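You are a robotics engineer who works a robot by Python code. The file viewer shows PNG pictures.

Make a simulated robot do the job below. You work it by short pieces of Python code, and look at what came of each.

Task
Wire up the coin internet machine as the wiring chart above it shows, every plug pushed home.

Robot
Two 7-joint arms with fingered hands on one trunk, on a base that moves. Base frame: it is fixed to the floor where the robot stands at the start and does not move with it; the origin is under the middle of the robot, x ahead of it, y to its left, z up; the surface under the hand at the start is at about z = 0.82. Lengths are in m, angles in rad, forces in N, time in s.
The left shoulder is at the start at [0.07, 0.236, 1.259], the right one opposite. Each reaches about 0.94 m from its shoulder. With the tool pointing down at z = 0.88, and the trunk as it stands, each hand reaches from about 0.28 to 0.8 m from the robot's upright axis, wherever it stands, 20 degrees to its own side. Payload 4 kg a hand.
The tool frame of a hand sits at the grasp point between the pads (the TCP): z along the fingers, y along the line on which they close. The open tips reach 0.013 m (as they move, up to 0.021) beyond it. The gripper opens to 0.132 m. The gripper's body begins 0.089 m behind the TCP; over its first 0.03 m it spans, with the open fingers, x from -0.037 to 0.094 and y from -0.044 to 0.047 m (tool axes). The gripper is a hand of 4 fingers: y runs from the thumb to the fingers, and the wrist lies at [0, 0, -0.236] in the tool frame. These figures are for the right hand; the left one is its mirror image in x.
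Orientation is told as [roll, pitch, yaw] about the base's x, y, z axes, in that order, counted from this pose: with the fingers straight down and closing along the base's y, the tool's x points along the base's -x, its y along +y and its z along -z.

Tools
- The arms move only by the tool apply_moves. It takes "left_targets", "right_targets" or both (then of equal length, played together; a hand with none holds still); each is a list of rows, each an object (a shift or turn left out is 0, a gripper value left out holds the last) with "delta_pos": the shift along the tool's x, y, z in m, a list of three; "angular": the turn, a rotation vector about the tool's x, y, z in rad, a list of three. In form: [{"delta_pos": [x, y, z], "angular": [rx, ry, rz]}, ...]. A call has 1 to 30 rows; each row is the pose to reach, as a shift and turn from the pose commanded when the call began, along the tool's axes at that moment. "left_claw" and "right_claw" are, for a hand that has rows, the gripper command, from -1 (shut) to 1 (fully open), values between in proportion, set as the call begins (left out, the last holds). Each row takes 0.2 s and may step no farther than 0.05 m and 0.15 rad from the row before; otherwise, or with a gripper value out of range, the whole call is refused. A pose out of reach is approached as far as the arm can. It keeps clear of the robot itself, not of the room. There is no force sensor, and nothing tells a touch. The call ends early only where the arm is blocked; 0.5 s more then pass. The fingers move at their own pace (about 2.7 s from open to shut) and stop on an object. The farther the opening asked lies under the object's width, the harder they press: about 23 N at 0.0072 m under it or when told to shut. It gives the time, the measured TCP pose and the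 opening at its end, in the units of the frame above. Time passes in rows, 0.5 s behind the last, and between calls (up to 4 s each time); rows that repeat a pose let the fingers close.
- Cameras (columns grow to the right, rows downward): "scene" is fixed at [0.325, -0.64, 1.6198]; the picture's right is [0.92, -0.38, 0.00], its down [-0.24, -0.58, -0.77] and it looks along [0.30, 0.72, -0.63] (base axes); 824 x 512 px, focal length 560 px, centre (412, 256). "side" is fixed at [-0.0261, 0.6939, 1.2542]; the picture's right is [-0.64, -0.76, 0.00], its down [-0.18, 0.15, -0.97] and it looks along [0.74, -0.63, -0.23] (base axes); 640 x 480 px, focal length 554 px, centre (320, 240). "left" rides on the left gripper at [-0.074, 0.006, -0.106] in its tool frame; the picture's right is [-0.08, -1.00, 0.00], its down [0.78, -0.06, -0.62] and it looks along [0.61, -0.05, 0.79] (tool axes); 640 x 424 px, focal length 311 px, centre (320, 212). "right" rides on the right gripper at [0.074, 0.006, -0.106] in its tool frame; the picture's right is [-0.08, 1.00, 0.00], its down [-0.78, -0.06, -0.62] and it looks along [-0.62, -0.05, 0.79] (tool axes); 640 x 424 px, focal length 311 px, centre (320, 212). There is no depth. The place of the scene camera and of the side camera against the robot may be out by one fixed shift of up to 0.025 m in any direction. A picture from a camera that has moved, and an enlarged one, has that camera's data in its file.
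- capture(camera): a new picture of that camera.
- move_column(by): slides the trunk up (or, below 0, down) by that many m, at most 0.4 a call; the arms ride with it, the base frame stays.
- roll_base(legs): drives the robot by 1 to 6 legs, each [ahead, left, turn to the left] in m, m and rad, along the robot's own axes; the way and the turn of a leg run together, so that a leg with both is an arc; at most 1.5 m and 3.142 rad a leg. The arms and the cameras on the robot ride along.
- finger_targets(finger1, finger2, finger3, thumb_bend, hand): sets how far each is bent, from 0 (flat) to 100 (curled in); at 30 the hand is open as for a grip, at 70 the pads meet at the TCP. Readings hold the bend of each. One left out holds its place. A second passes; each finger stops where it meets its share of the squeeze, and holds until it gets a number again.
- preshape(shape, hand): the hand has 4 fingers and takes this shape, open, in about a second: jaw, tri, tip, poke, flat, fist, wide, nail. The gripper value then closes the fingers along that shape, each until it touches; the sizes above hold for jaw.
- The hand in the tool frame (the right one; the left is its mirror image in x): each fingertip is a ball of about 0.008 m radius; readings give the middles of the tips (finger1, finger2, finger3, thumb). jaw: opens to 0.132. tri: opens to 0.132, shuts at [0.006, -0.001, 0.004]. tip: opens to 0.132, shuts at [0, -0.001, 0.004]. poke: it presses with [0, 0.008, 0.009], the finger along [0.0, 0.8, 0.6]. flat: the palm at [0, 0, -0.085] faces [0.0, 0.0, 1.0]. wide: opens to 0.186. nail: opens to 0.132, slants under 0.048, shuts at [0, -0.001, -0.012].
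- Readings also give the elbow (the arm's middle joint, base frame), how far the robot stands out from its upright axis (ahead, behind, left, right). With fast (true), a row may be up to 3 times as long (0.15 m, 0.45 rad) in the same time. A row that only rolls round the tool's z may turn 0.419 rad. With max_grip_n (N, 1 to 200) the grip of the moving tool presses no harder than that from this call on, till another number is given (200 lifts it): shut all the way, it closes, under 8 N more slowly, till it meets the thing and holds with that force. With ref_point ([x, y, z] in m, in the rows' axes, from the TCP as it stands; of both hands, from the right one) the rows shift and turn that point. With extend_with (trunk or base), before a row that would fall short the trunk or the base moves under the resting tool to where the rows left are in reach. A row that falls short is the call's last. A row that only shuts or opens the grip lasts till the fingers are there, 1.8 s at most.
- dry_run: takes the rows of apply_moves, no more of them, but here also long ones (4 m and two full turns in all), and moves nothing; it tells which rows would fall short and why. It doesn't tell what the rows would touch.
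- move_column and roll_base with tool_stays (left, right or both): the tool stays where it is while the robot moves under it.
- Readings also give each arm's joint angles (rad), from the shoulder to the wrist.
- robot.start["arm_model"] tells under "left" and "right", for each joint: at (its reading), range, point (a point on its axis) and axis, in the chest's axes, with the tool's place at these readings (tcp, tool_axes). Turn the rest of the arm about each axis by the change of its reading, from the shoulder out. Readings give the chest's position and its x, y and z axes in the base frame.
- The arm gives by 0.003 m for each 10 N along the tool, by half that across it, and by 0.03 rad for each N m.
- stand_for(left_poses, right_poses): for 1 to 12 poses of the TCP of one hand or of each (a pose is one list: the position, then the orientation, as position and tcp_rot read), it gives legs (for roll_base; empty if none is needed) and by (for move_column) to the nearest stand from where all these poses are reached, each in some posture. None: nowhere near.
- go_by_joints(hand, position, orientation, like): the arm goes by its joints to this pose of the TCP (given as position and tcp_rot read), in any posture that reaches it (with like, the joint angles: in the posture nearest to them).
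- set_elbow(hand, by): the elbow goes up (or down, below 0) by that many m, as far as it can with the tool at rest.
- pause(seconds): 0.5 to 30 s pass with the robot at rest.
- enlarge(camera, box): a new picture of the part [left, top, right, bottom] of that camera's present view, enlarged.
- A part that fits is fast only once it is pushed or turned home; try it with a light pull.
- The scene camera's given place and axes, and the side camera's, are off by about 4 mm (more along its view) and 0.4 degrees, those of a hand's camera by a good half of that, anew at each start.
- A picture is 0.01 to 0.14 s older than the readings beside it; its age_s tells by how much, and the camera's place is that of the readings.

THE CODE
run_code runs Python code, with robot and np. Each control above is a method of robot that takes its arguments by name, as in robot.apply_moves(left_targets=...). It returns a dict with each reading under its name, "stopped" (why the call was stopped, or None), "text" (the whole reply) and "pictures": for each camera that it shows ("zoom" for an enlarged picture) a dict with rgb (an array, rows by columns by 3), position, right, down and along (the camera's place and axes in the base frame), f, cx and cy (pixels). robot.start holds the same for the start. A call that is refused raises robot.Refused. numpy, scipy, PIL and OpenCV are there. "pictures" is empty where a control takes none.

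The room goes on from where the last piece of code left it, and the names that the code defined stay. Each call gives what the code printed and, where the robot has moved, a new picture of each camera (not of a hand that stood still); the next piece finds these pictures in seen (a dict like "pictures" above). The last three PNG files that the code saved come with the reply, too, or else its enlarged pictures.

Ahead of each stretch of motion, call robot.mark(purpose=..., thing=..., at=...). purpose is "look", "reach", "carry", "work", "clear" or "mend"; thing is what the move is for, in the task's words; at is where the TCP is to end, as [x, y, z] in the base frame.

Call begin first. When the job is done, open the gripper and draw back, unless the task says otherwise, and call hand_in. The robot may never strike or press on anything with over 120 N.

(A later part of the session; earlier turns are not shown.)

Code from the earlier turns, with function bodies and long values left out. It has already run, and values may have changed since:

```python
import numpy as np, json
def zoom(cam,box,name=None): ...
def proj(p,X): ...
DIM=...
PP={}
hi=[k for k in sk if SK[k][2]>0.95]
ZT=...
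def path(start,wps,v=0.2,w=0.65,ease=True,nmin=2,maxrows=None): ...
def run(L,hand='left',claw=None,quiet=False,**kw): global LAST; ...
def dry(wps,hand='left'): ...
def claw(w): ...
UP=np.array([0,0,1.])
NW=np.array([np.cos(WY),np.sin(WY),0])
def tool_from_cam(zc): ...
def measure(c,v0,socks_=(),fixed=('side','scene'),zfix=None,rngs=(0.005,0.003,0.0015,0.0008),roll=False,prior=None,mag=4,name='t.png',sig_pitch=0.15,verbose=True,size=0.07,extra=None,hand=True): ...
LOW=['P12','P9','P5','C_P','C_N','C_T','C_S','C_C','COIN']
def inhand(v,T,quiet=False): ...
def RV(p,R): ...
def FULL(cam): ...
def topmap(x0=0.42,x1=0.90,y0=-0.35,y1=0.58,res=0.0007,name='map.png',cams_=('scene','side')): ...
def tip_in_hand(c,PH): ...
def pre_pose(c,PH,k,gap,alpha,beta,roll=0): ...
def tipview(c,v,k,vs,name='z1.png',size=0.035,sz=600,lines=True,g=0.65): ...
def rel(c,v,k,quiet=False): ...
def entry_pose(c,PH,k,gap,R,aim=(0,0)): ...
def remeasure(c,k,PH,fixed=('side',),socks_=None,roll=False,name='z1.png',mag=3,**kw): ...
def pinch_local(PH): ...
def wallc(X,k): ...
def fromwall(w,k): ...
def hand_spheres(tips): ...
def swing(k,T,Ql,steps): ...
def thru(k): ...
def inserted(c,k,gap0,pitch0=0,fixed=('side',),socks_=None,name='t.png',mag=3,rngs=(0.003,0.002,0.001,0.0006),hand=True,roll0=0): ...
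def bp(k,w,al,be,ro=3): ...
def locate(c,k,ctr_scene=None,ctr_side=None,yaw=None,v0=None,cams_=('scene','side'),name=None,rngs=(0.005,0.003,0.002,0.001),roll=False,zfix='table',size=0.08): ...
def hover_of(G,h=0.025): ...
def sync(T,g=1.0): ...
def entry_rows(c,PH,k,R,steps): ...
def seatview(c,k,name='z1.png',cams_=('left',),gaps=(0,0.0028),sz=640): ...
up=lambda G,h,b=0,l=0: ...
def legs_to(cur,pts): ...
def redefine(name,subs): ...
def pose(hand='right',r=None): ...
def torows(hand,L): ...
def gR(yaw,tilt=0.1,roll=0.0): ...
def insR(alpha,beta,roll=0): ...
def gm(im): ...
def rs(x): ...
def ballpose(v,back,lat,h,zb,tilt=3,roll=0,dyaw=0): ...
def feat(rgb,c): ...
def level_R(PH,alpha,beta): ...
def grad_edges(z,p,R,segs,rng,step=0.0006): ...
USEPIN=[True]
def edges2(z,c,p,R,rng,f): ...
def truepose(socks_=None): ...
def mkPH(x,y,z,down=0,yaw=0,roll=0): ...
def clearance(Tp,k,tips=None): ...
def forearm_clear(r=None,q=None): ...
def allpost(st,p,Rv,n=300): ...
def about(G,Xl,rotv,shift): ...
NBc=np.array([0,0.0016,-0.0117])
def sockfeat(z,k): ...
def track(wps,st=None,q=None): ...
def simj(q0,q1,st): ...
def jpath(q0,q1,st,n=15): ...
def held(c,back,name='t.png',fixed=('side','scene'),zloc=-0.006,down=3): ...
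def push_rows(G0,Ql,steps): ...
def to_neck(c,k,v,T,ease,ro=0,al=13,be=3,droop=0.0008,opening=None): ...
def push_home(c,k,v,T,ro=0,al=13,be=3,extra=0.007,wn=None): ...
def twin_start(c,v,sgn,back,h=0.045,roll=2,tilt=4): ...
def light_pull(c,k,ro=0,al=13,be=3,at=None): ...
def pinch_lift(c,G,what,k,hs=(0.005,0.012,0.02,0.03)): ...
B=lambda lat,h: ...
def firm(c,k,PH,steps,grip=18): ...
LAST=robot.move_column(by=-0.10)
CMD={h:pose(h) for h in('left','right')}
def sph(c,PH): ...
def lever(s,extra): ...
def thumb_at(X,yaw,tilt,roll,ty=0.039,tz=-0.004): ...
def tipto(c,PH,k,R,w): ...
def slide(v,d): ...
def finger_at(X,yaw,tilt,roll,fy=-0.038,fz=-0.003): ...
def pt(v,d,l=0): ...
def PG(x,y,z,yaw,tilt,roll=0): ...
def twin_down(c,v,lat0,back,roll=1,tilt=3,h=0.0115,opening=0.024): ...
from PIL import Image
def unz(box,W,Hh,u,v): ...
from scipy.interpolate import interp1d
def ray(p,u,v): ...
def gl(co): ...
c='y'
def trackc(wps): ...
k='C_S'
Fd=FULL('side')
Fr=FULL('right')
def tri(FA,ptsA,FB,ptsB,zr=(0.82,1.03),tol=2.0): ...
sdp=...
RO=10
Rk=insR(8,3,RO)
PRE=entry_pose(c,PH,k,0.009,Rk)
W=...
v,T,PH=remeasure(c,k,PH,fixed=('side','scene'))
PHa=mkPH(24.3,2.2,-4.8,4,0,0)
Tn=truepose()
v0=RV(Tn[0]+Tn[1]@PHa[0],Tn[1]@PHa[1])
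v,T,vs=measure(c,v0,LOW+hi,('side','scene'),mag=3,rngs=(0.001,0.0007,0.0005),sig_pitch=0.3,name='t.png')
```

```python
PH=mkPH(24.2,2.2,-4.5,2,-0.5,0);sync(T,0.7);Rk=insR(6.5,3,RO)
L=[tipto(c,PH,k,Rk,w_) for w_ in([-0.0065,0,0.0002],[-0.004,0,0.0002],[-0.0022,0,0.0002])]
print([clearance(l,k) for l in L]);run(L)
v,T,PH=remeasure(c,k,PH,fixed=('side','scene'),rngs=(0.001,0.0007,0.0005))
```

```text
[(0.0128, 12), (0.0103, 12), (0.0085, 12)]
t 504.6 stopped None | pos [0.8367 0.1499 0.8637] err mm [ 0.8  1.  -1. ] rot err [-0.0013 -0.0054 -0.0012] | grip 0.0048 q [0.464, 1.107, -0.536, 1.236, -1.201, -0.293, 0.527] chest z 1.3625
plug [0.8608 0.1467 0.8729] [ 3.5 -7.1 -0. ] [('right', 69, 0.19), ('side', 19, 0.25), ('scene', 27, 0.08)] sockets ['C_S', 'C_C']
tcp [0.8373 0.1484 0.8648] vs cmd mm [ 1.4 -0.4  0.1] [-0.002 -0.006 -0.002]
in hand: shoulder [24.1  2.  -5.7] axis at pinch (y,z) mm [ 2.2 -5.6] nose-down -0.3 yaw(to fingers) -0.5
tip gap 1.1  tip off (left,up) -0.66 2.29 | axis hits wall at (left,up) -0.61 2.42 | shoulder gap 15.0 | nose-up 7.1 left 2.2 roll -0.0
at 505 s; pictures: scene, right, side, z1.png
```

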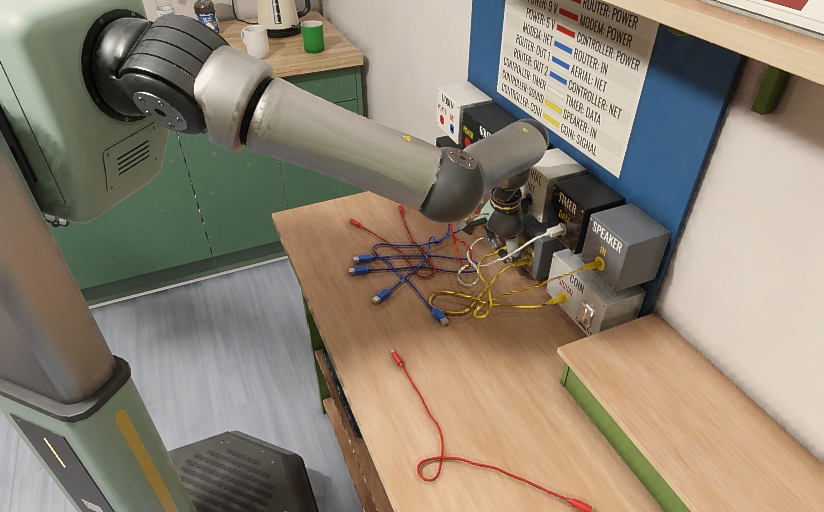

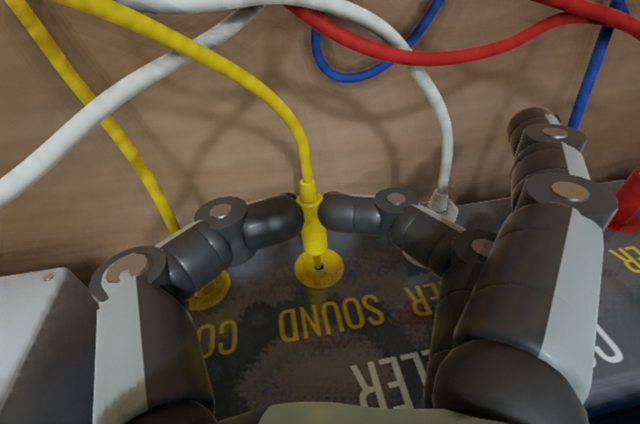

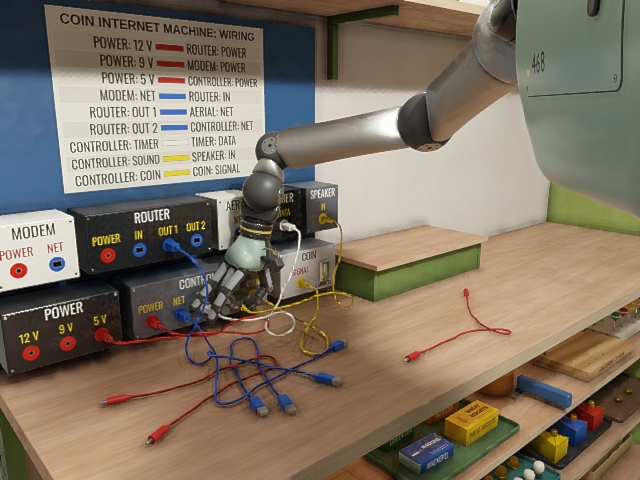

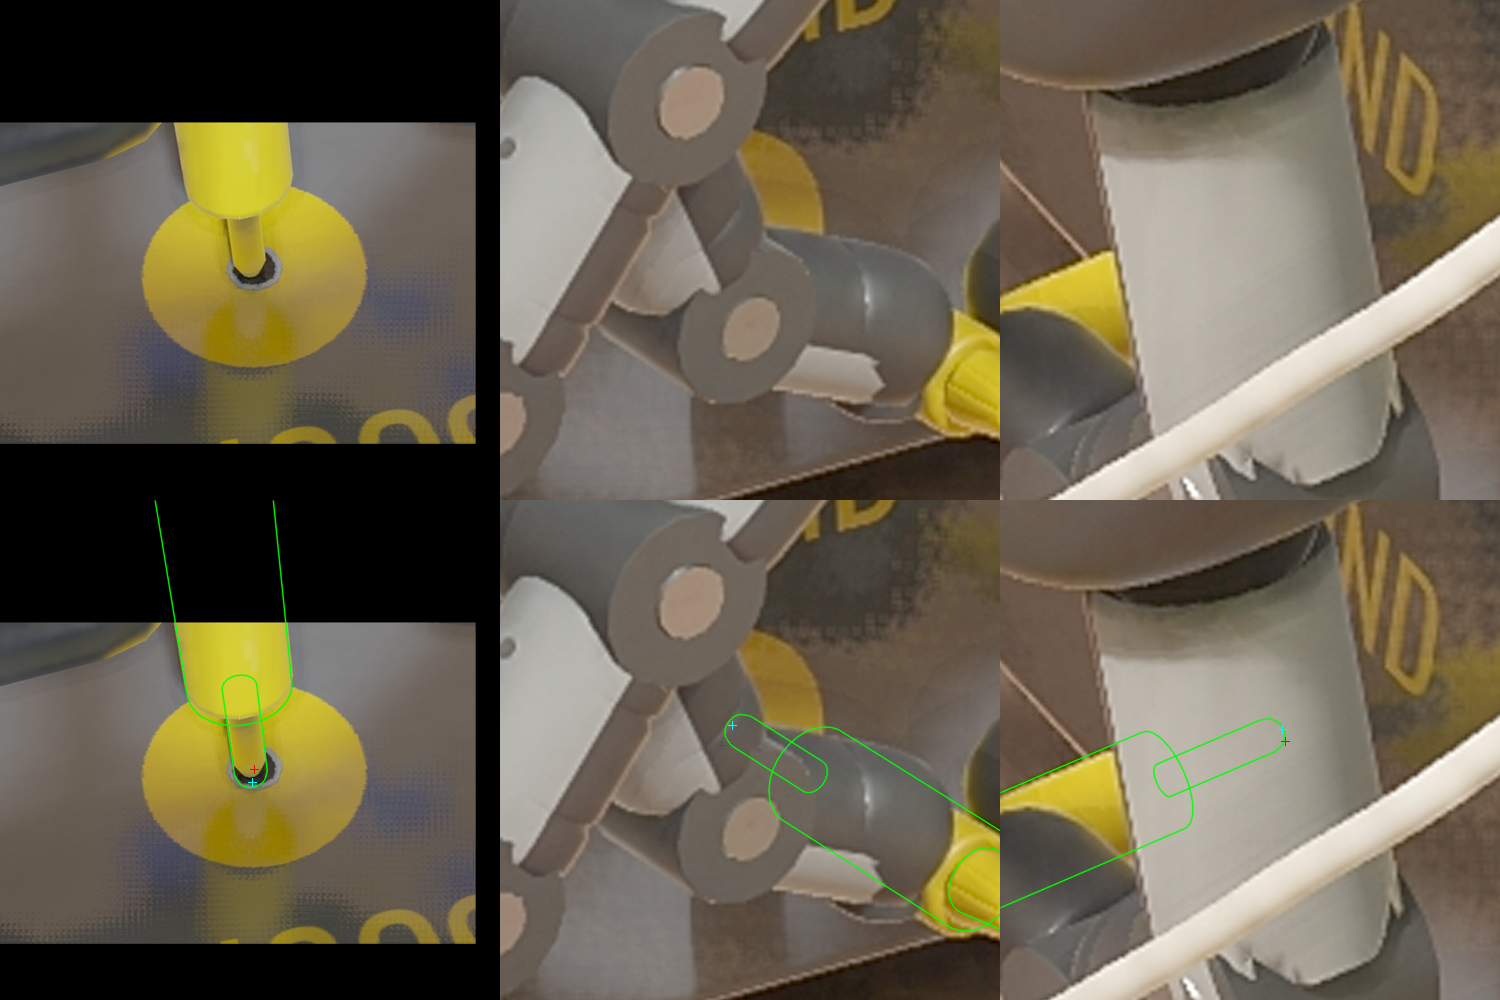

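```python
PH=mkPH(24.0,2.1,-4.9,1.3,-0.5,0);print(np.round(wallc(T[0]+T[1]@tip_in_hand(c,PH),k)*1e3,1));sync(T,0.7)
L=[tipto(c,PH,k,insR(a_,3,RO),w_) for a_,w_ in((6.5,[-0.0003,0,0.0]),(6.5,[0.001,0.0001,0.0003]),(7,[0.0025,0.0004,0.0015]),(7.5,[0.004,0.0007,0.003]))]
print([clearance(l,k) for l in L])
robot.mark(purpose='work',thing='feed the yellow plug into CONTROLLER SOUND socket',at=L[-1][0].tolist());run(L)
USEPIN[0]=False
v,T,vs=inserted(c,k,0.0105,pitch0=2.5,fixed=('side','scene'),rngs=(0.0015,0.001,0.0006));PH2=inhand(v,T)
```

```text
[-1.1 -0.5  1.1]
[(0.0064, 12), (0.0051, 12), (0.0044, 12), (0.0037, 12)]
t 506.0 stopped None | pos [0.8412 0.1508 0.8679] err mm [-1.2  1.   1.6] rot err [-0.0004  0.0069  0.002 ] | grip 0.0045 q [0.476, 1.103, -0.538, 1.222, -1.199, -0.295, 0.515] chest z 1.3625
plug [0.8648 0.1478 0.8723] [ 3.3 -1.9  0. ] [('right', 59, 0.19), ('side', 16, 0.26), ('scene', 25, 0.1)] sockets []
tcp [0.8422 0.1497 0.8663] vs cmd mm [-0.2 -0.2  0. ] [-0.0001  0.0059  0.0014]
tip gap -3.0  tip off (left,up) 0.29 0.53 | axis hits wall at (left,up) 0.18 0.43 | shoulder gap 10.9 | nose-up 1.9 left 2.0 roll 0.0
in hand: shoulder [23.   2.4 -3.7] axis at pinch (y,z) mm [ 2.2 -5.8] nose-down 5.1 yaw(to fingers) 0.7
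at 506 s; pictures: scene, right, side, t.png
```

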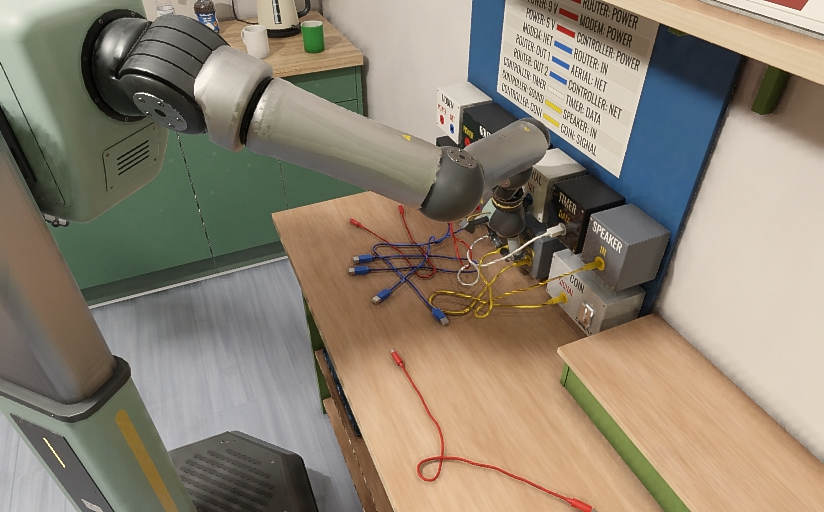

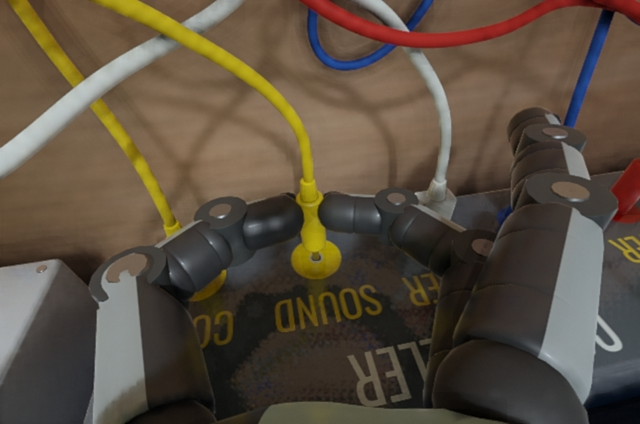

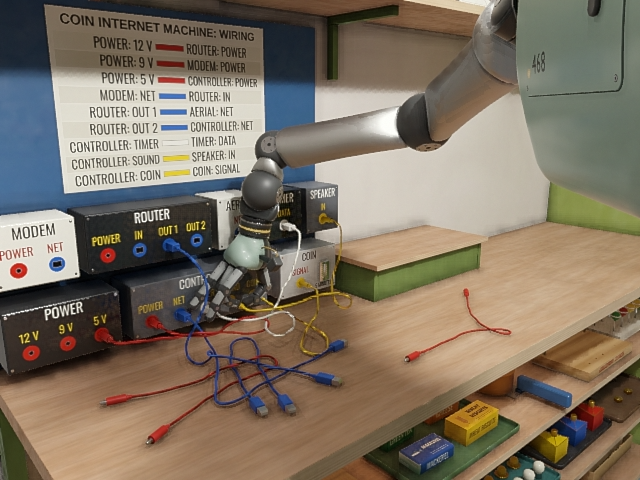

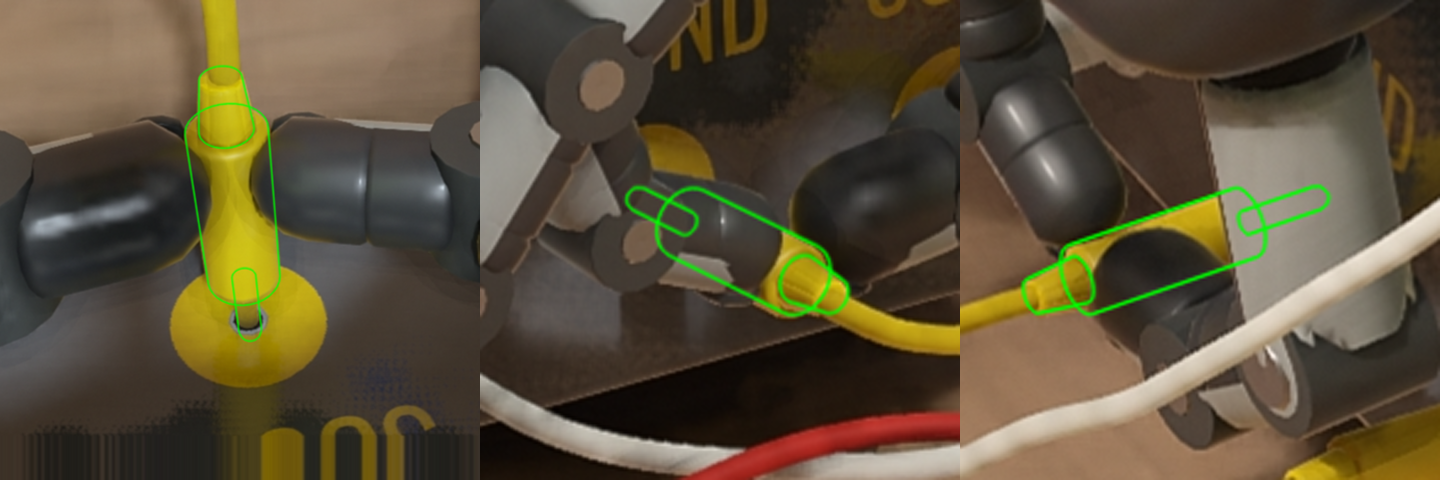

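```python
PH=PH2
firm(c,k,PH,[(0.0004,0,-0.0001,0.4,0,0.3),(0.0012,0.0001,-0.0002,1.0,0,0.6),(0.0026,0.0003,-0.0003,2,0,1.0),(0.004,0.0005,-0.0004,3,0,1.4),(0.0053,0.0006,-0.0005,3.8,0,1.7),(0.0065,0.0006,-0.0005,4.5,0,2)],grip=15)
v,T,vs=inserted(c,k,0.007,pitch0=2,fixed=('side','scene'),rngs=(0.002,0.001,0.0006));PH2=inhand(v,T);print(LAST['right_fingertips'])
```

```text
clear [3.7, 3.5, 3.4, 3.2, 2.9, 2.6]
t 507.4 stopped None | pos [0.8434 0.1506 0.8663] err mm [-5.8 -0.   0.5] rot err [-0.0001  0.0054 -0.0002] | grip 0.0027 q [0.408, 1.136, -0.532, 1.302, -1.1, -0.318, 0.501] chest z 1.3642
plug [0.8677 0.1478 0.8718] [ 4.2 -5.6  0. ] [('right', 52, 0.18), ('side', 19, 0.32), ('scene', 26, 0.11)] sockets []
tcp [0.8459 0.1499 0.8648] vs cmd mm [-3.4 -0.7 -1. ] [-0.0007  0.0059 -0.0014]
tip gap -5.9  tip off (left,up) 0.46 0.86 | axis hits wall at (left,up) 0.15 0.28 | shoulder gap 8.0 | nose-up 5.6 left 3.0 roll 0.0
in hand: shoulder [22.6  3.5 -3.2] axis at pinch (y,z) mm [ 2.8 -5.5] nose-down 5.8 yaw(to fingers) 1.7
[[0.0223, 0.0778, 0.0037], [0.0002, 0.0076, -0.0109], [-0.0231, 0.0891, -0.0011], [-0.0008, -0.0137, -0.0126]]
at 507 s; pictures: scene, right, side, t.png
```

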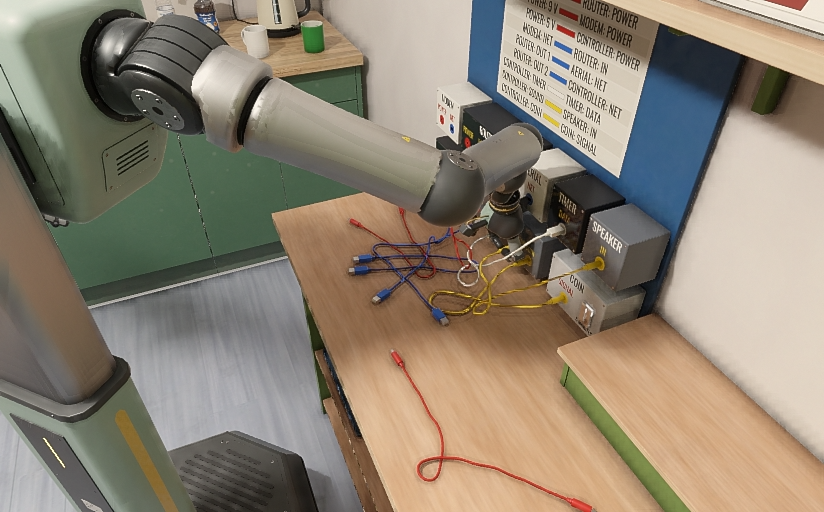

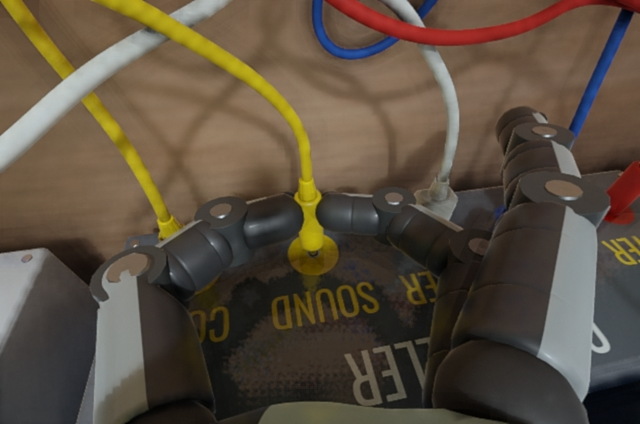

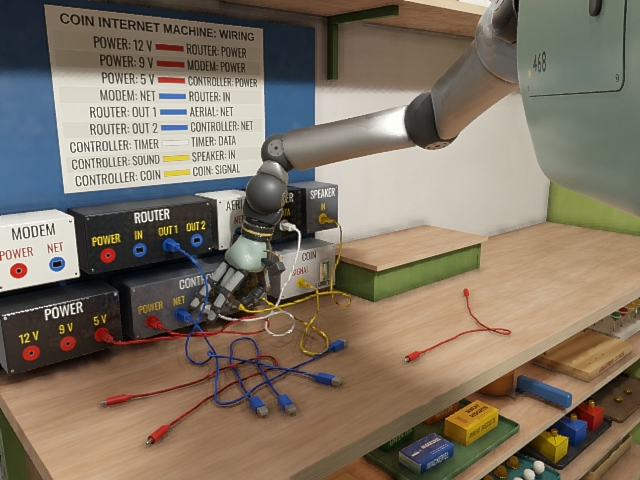

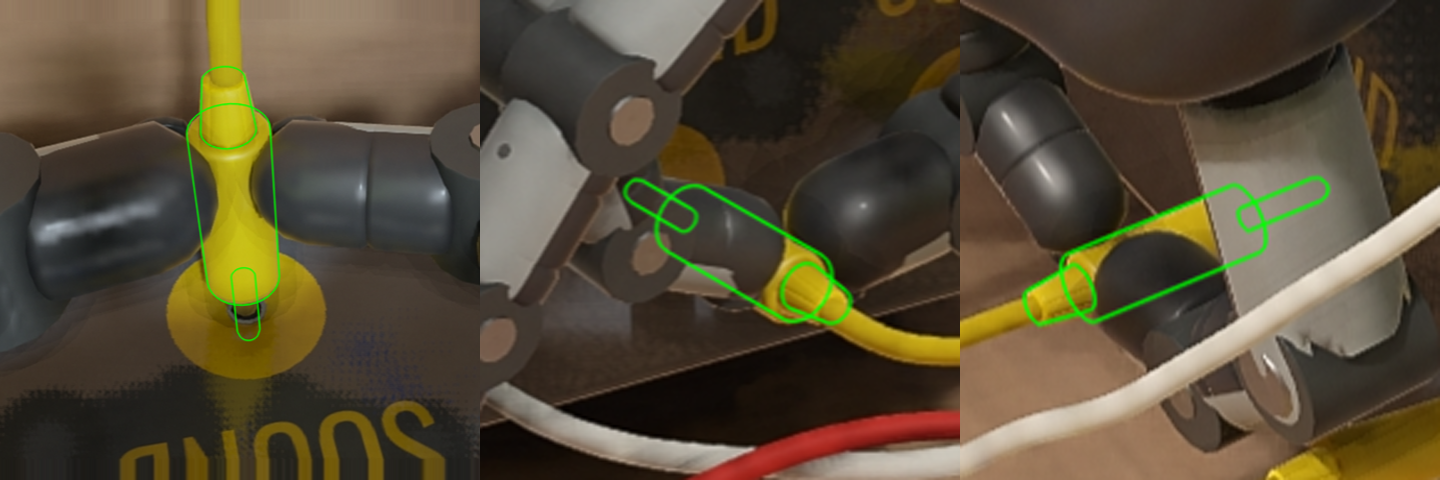

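```python
PH=PH2
firm(c,k,PH,[(0.0003,0.0005,0.001,0,0,0),(0.0007,0.001,0.002,0.3,0,0),(0.0012,0.0013,0.0028,0.6,0,0)],grip=15)
v,T,vs=inserted(c,k,0.007,pitch0=2,fixed=('side','scene'),rngs=(0.002,0.001,0.0006));PH2=inhand(v,T);print(LAST['right_fingertips'])
```

```text
clear [2.3, 2.3, 2.3]
t 508.5 stopped None | pos [0.8473 0.1521 0.8689] err mm [-3.1  0.1  0.3] rot err [-0.0006  0.0078 -0.0044] | grip 0.0025 q [0.41, 1.138, -0.531, 1.311, -1.098, -0.325, 0.506] chest z 1.3642
plug [0.8696 0.148  0.8727] [2.2 0.1 0. ] [('right', 44, 0.19), ('side', 13, 0.35), ('scene', 25, 0.17)] sockets []
tcp [0.8479 0.1508 0.8689] vs cmd mm [-2.6 -1.1  0.2] [-0.0011  0.0082 -0.0043]
tip gap -7.9  tip off (left,up) 0.17 0.41 | axis hits wall at (left,up) 0.05 0.42 | shoulder gap 6.1 | nose-up -0.1 left 0.9 roll 0.0
in hand: shoulder [21.7  4.6 -0.1] axis at pinch (y,z) mm [ 2.9 -4.5] nose-down 11.5 yaw(to fingers) 4.7
[[0.0223, 0.0778, 0.0037], [0.0002, 0.0076, -0.0109], [-0.0231, 0.0891, -0.0011], [-0.0008, -0.0137, -0.0126]]
at 509 s; pictures: scene, right, side, t.png
```

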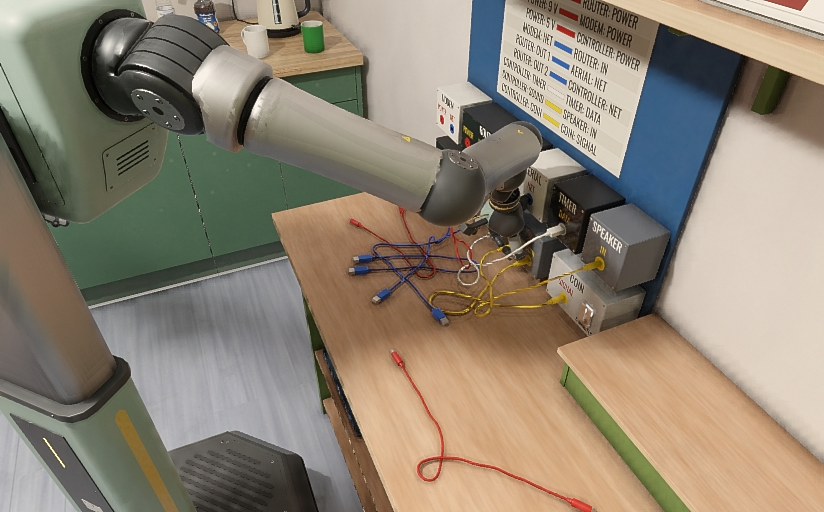

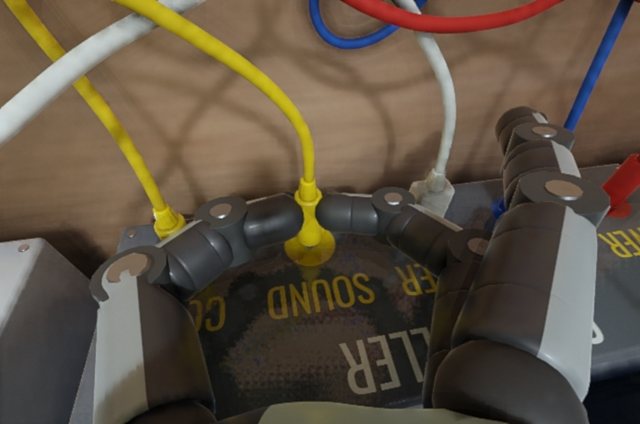

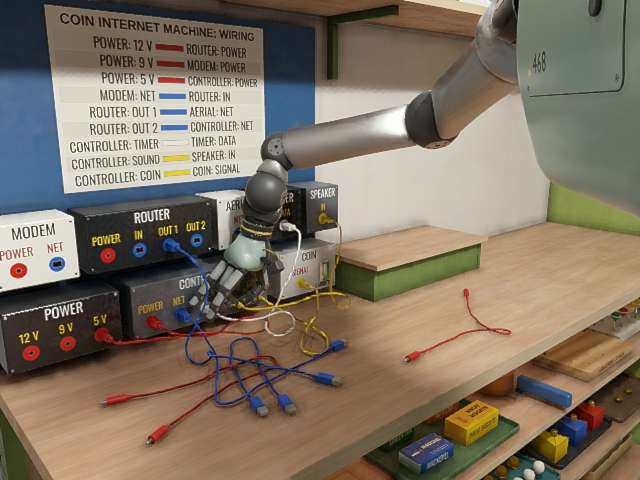

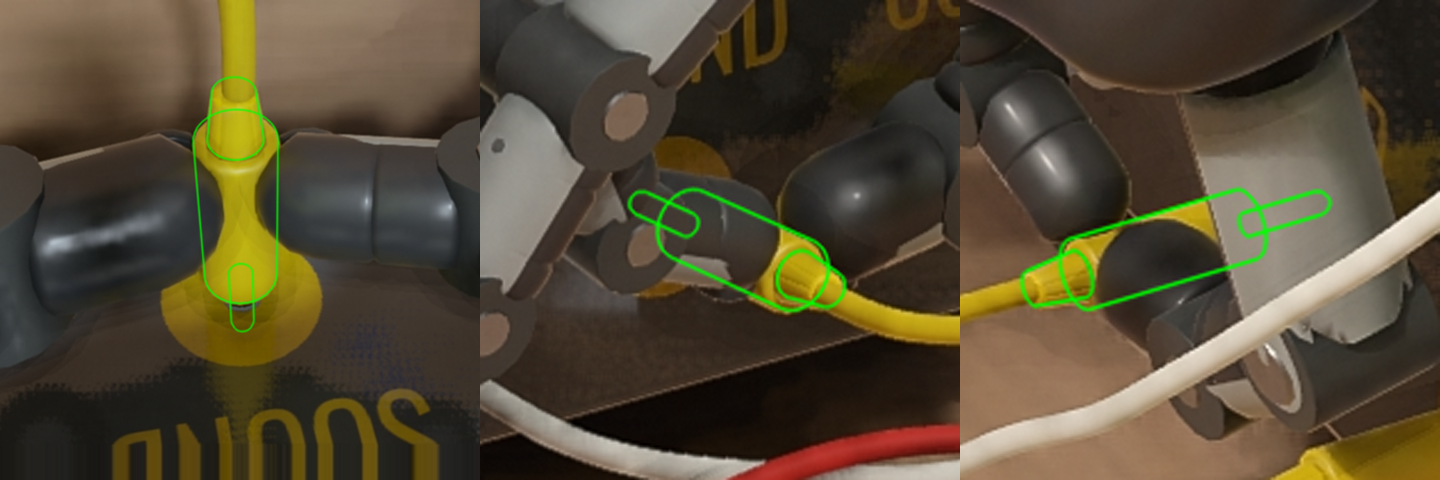

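```python
RO=11;v,T=to_neck(c,k,v,T,0.003,ro=RO,al=13,opening=0.019)
```

```text
t 512.0 stopped None | pos [0.837  0.1518 0.8617] err mm [-0.   1.2  0.6] rot err [-0.0009 -0.0004  0.003 ] | grip 0.0187 q [0.325, 1.166, -0.506, 1.386, -1.03, -0.326, 0.583] chest z 1.3632
plug [0.8695 0.1481 0.8727] [ 1.5 -0.1  0. ] [('right', 64, 0.21), ('side', 21, 0.12), ('scene', 18, 0.13)] sockets ['C_C']
tcp [0.8379 0.1505 0.8618] vs cmd mm [ 0.9 -0.1  0.7] [-0.0008 -0.0012  0.001 ]
tip gap -7.8  tip off (left,up) 0.01 0.42 | axis hits wall at (left,up) -0.02 0.40 | shoulder gap 6.2 | nose-up 0.1 left 0.2 roll 0.0
in hand: shoulder [33.2  2.7 -4.2] axis at pinch (y,z) mm [  1.  -11.5] nose-down 12.4 yaw(to fingers) 2.8
ball line [-40.2  -0.8   0.4] neck [-40.5  -0.2   0.3]
at 512 s; pictures: scene, right, side, t.png
```

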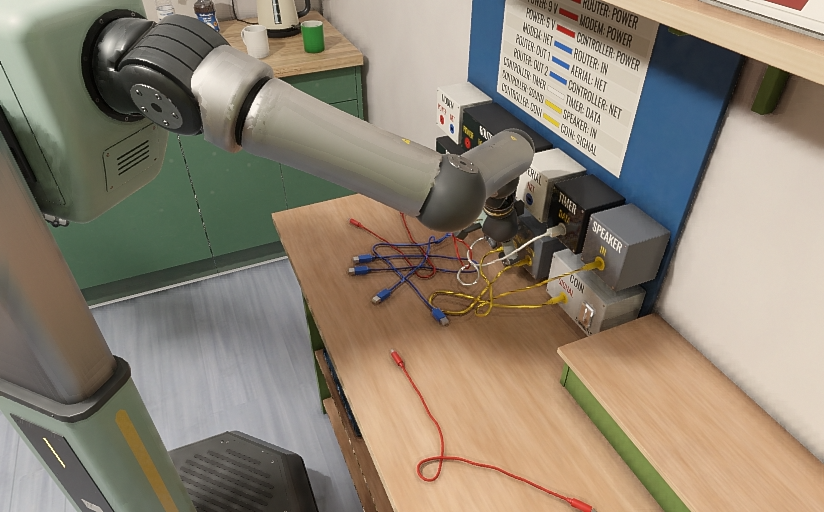

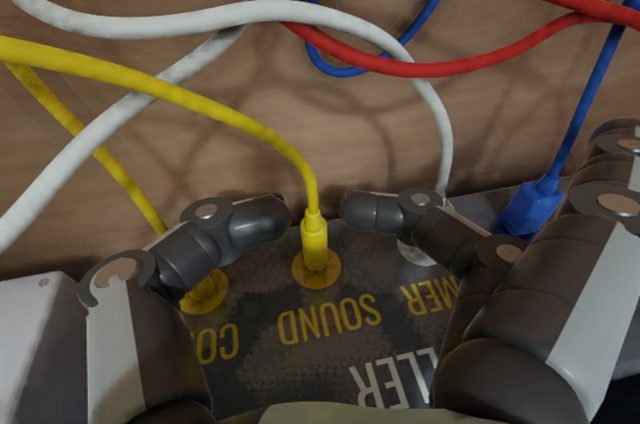

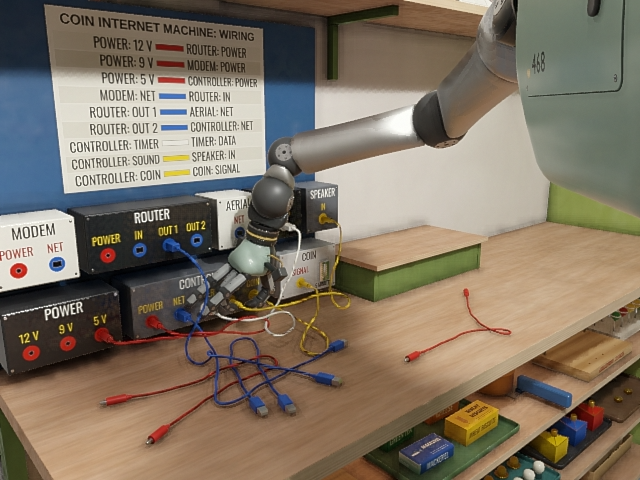

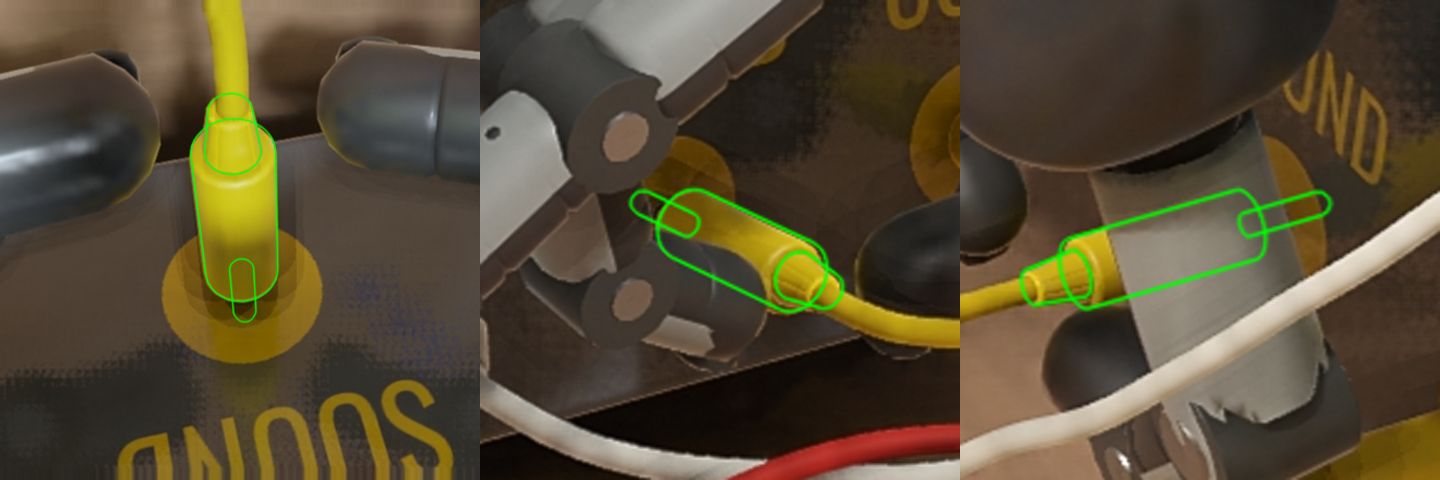

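```python
T=push_home(c,k,v,T,ro=RO,al=13,extra=0.0078)
```

```text
t 514.7 stopped None | pos [0.8421 0.1517 0.8595] err mm [-9.5  0.1 -1.4] rot err [-0.0029  0.0016  0.0036] | grip 0.0009 q [0.363, 1.14, -0.518, 1.328, -1.044, -0.325, 0.543] chest z 1.3628
right C_S (array([-0.,  0.,  0.]), 52, 0.04)
ball line [-35.1  -0.3  -1.5] [[0.0228, 0.0791, 0.0034], [0.0005, 0.007, -0.0125], [-0.0234, 0.0795, 0.003], [0.0003, -0.0109, -0.0132]]
at 515 s; pictures: scene, right, side, a.png
```

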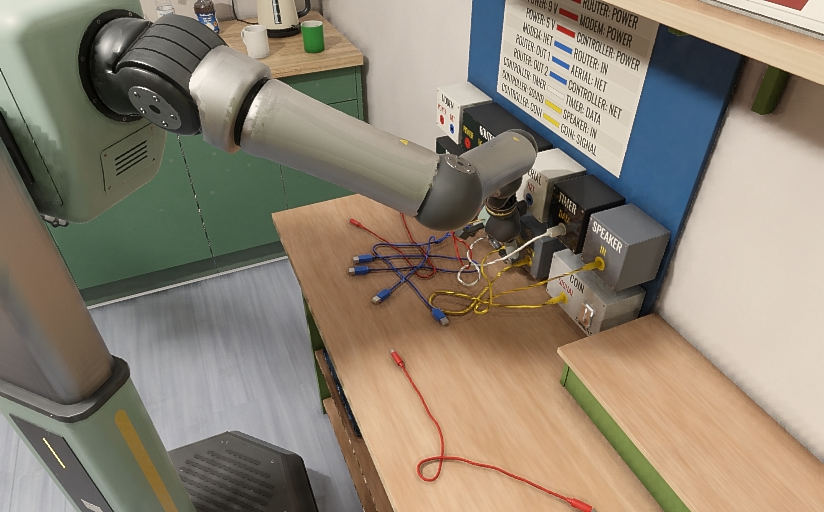

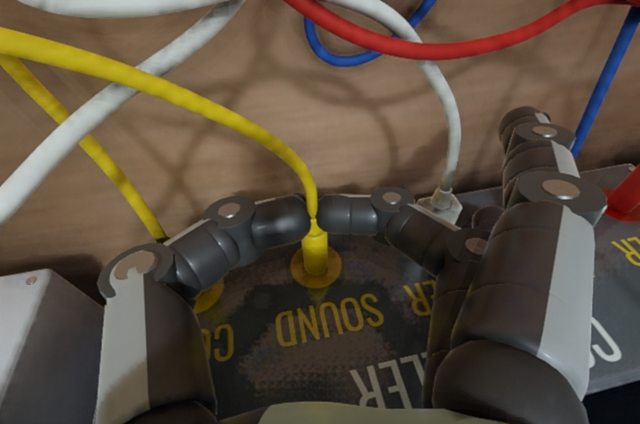

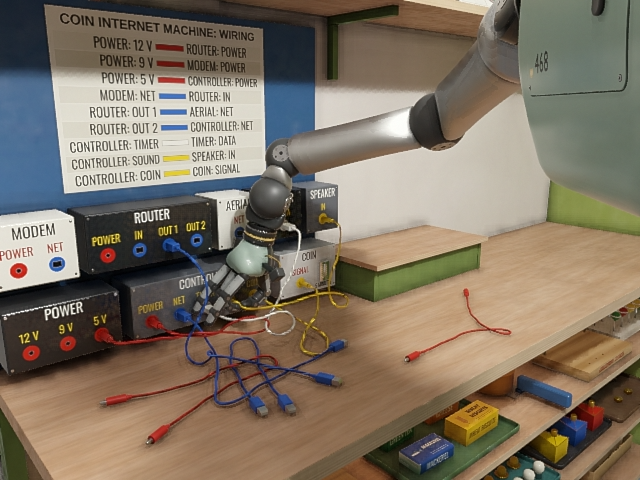

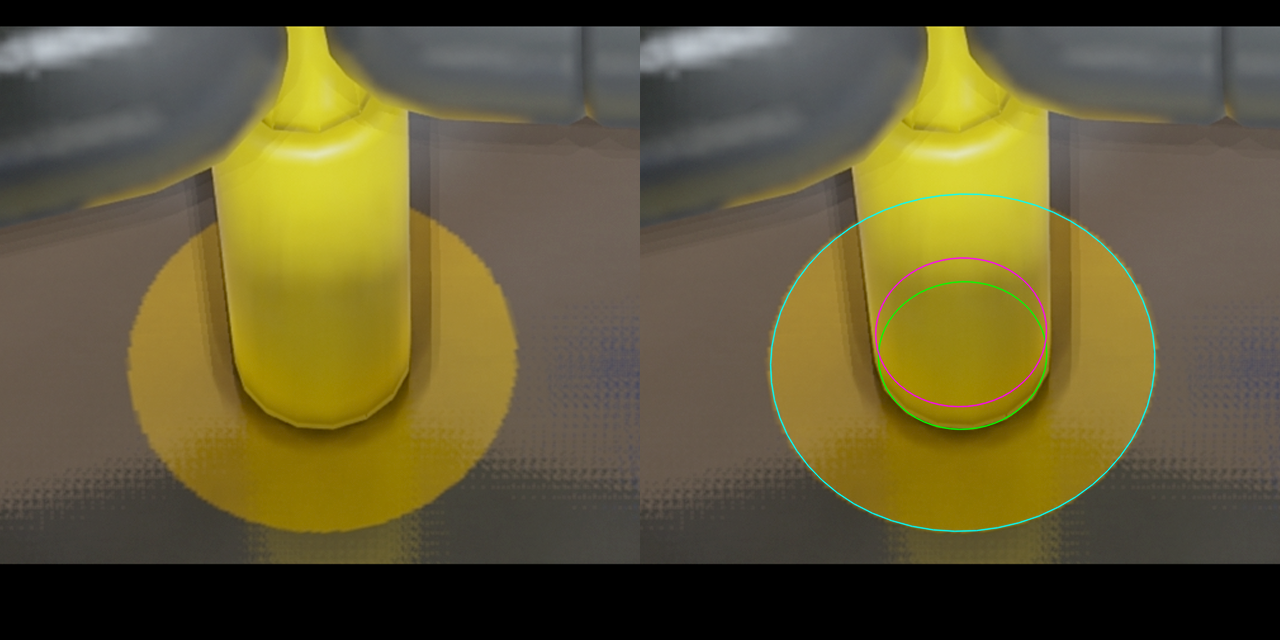

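```python
G0=light_pull(c,k,ro=RO,al=13,at=-0.0360)
seatview(c,k,'a.png');T=truepose();print(np.round(wallc(T[0]+T[1]@NBc,k)*1e3,1))
USEPIN[0]=True
i1=locate('b','B3b',ctr_scene=(383,295),yaw=195,roll=True)
i2=locate('b','B2a',ctr_scene=(440,315),yaw=277,roll=True)
Image.fromarray(np.vstack([i1,i2])).save('t.png')
a=zoom('side',[160,290,360,440],'z2.png')
```

```text
right C_S (array([ 0.,  0., -0.]), 54, 0.06)
[-35.5   0.1  -1.4]
B3b [0.5635 0.1505 0.8261] [204.3   0.   -1.5] [(51, 0.17), (73, 0.04)]
B2a [0.6598 0.0453 0.8261] [278.6   0.1  -0.8] [(49, 0.07), (52, 0.09)]
at 516 s; pictures: scene, side, a.png, t.png, z2.png
```

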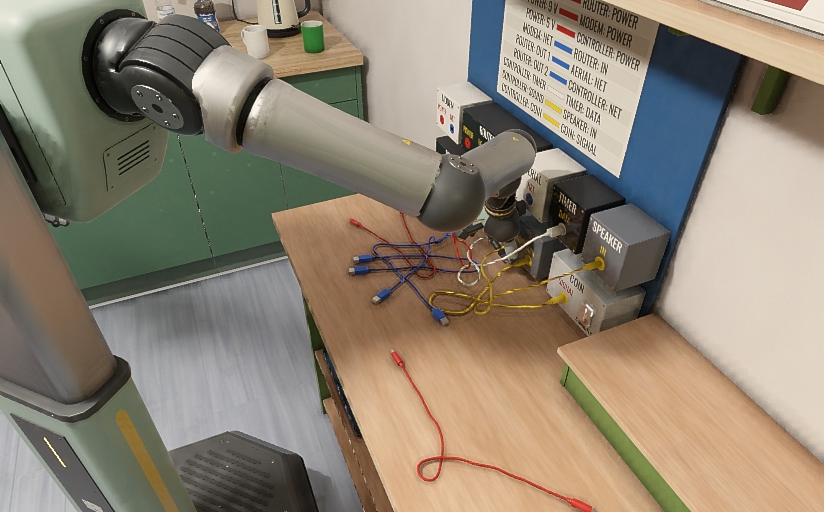

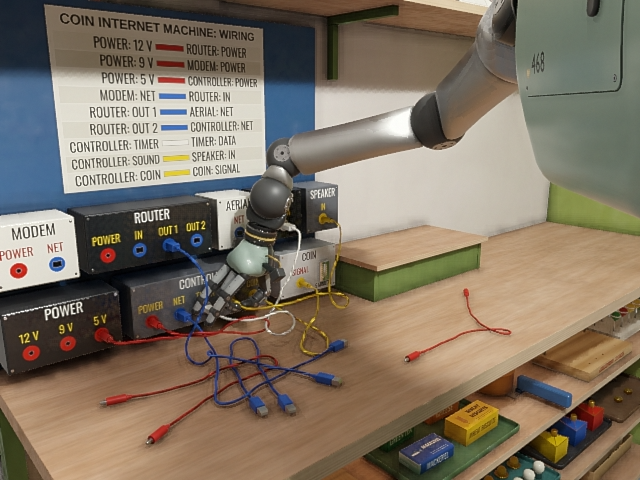

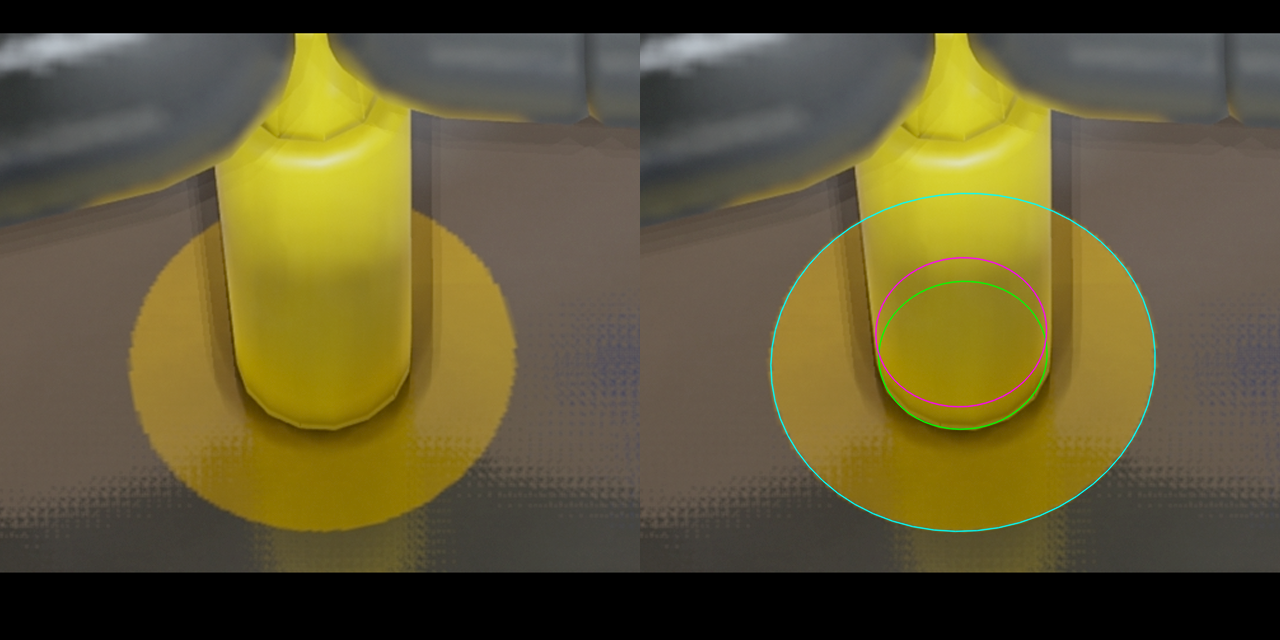

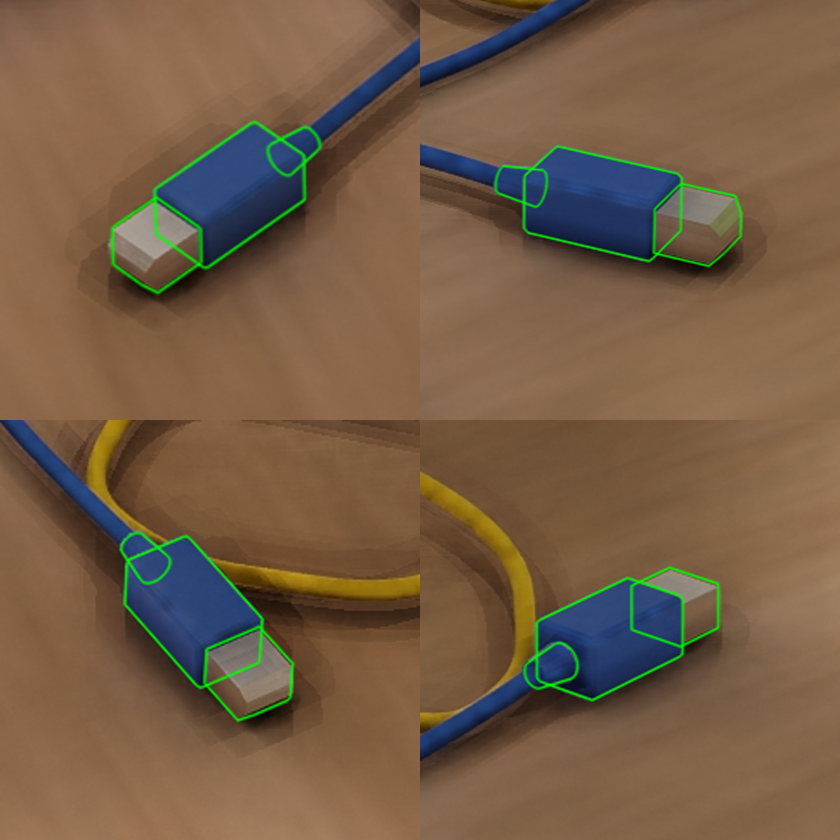

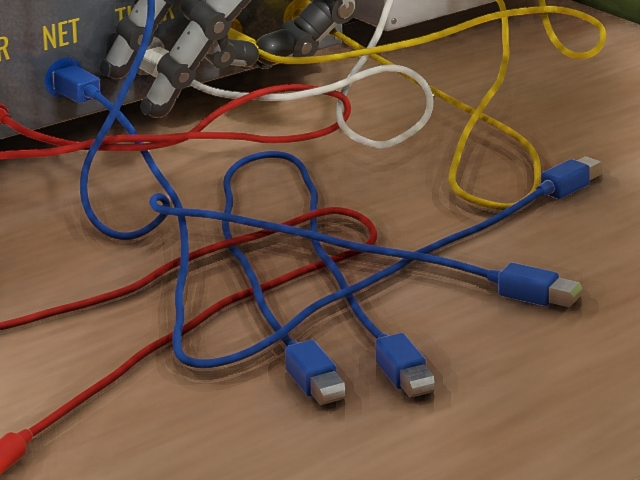

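```python
c='b';k='AER';v=PP['B3b'].copy()
H=ballpose(v,0.0225,0,0.035,-0.012,4,4,dyaw=-3);G=ballpose(v,0.0225,0,0.0096,-0.012,4,4,dyaw=-3)
W=[up(G0,0.024,0.008),(up(G0,0.075,0.035)[0],insR(12,8,10)),PG(0.735,0.15,0.96,55,8,7),PG(0.635,0.16,0.92,140,5,5),H]
print(dry(W+[G]));print(trackc(W+[G]))
robot.mark(purpose='clear',thing='yellow plug in CONTROLLER SOUND socket',at=W[1][0].tolist())
run([G0]*2+[up(G0,0.008,0.002),up(G0,0.022,0.007)],claw=claw(0.022),max_grip_n=200,quiet=True)
robot.mark(purpose='reach',thing='free blue plug of the ROUTER OUT 1 lead',at=G[0].tolist())
run(path(CMD['right'],W[1:],v=0.16,w=0.72),claw=claw(0.027))
v,T,vs=measure(c,v,LOW+hi,zfix=ZT+DIM[c][2]/2,mag=3,roll=True)
a=zoom('side',[185,335,235,375],'z2.png')
```

```text
every row is in reach
right fingertips at the last pose, as now bent (base frame): [[0.632, 0.094, 0.818], [0.585, 0.154, 0.83], [0.589, 0.077, 0.822], [0.579, 0.171, 0.831]]
(array([ 1.15,  1.14, -1.86,  1.9 , -1.07, -0.33, -2.  ]), 'margin', np.float64(0.11), 'shelf', 0.173, 0.2)
t 523.7 stopped None | pos [0.5822 0.1587 0.8428] err mm [-1.6  1.  -0.4] rot err [ 0.0029  0.0036 -0.0007] | grip 0.0263 q [0.794, 1.189, -1.342, 1.951, -1.285, -0.4, -2.026] chest z 1.3628
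plug [0.5633 0.1505 0.8262] [204.   -0.2  -1.2] [('right', 286, 0.04), ('side', 71, 0.06), ('scene', 43, 0.2)] sockets []
tcp [0.5823 0.1578 0.8425] vs cmd mm [-1.5  0.1 -0.7] [ 0.0024  0.0026 -0.0004]
at 524 s; pictures: scene, right, side, t.png, z2.png
```

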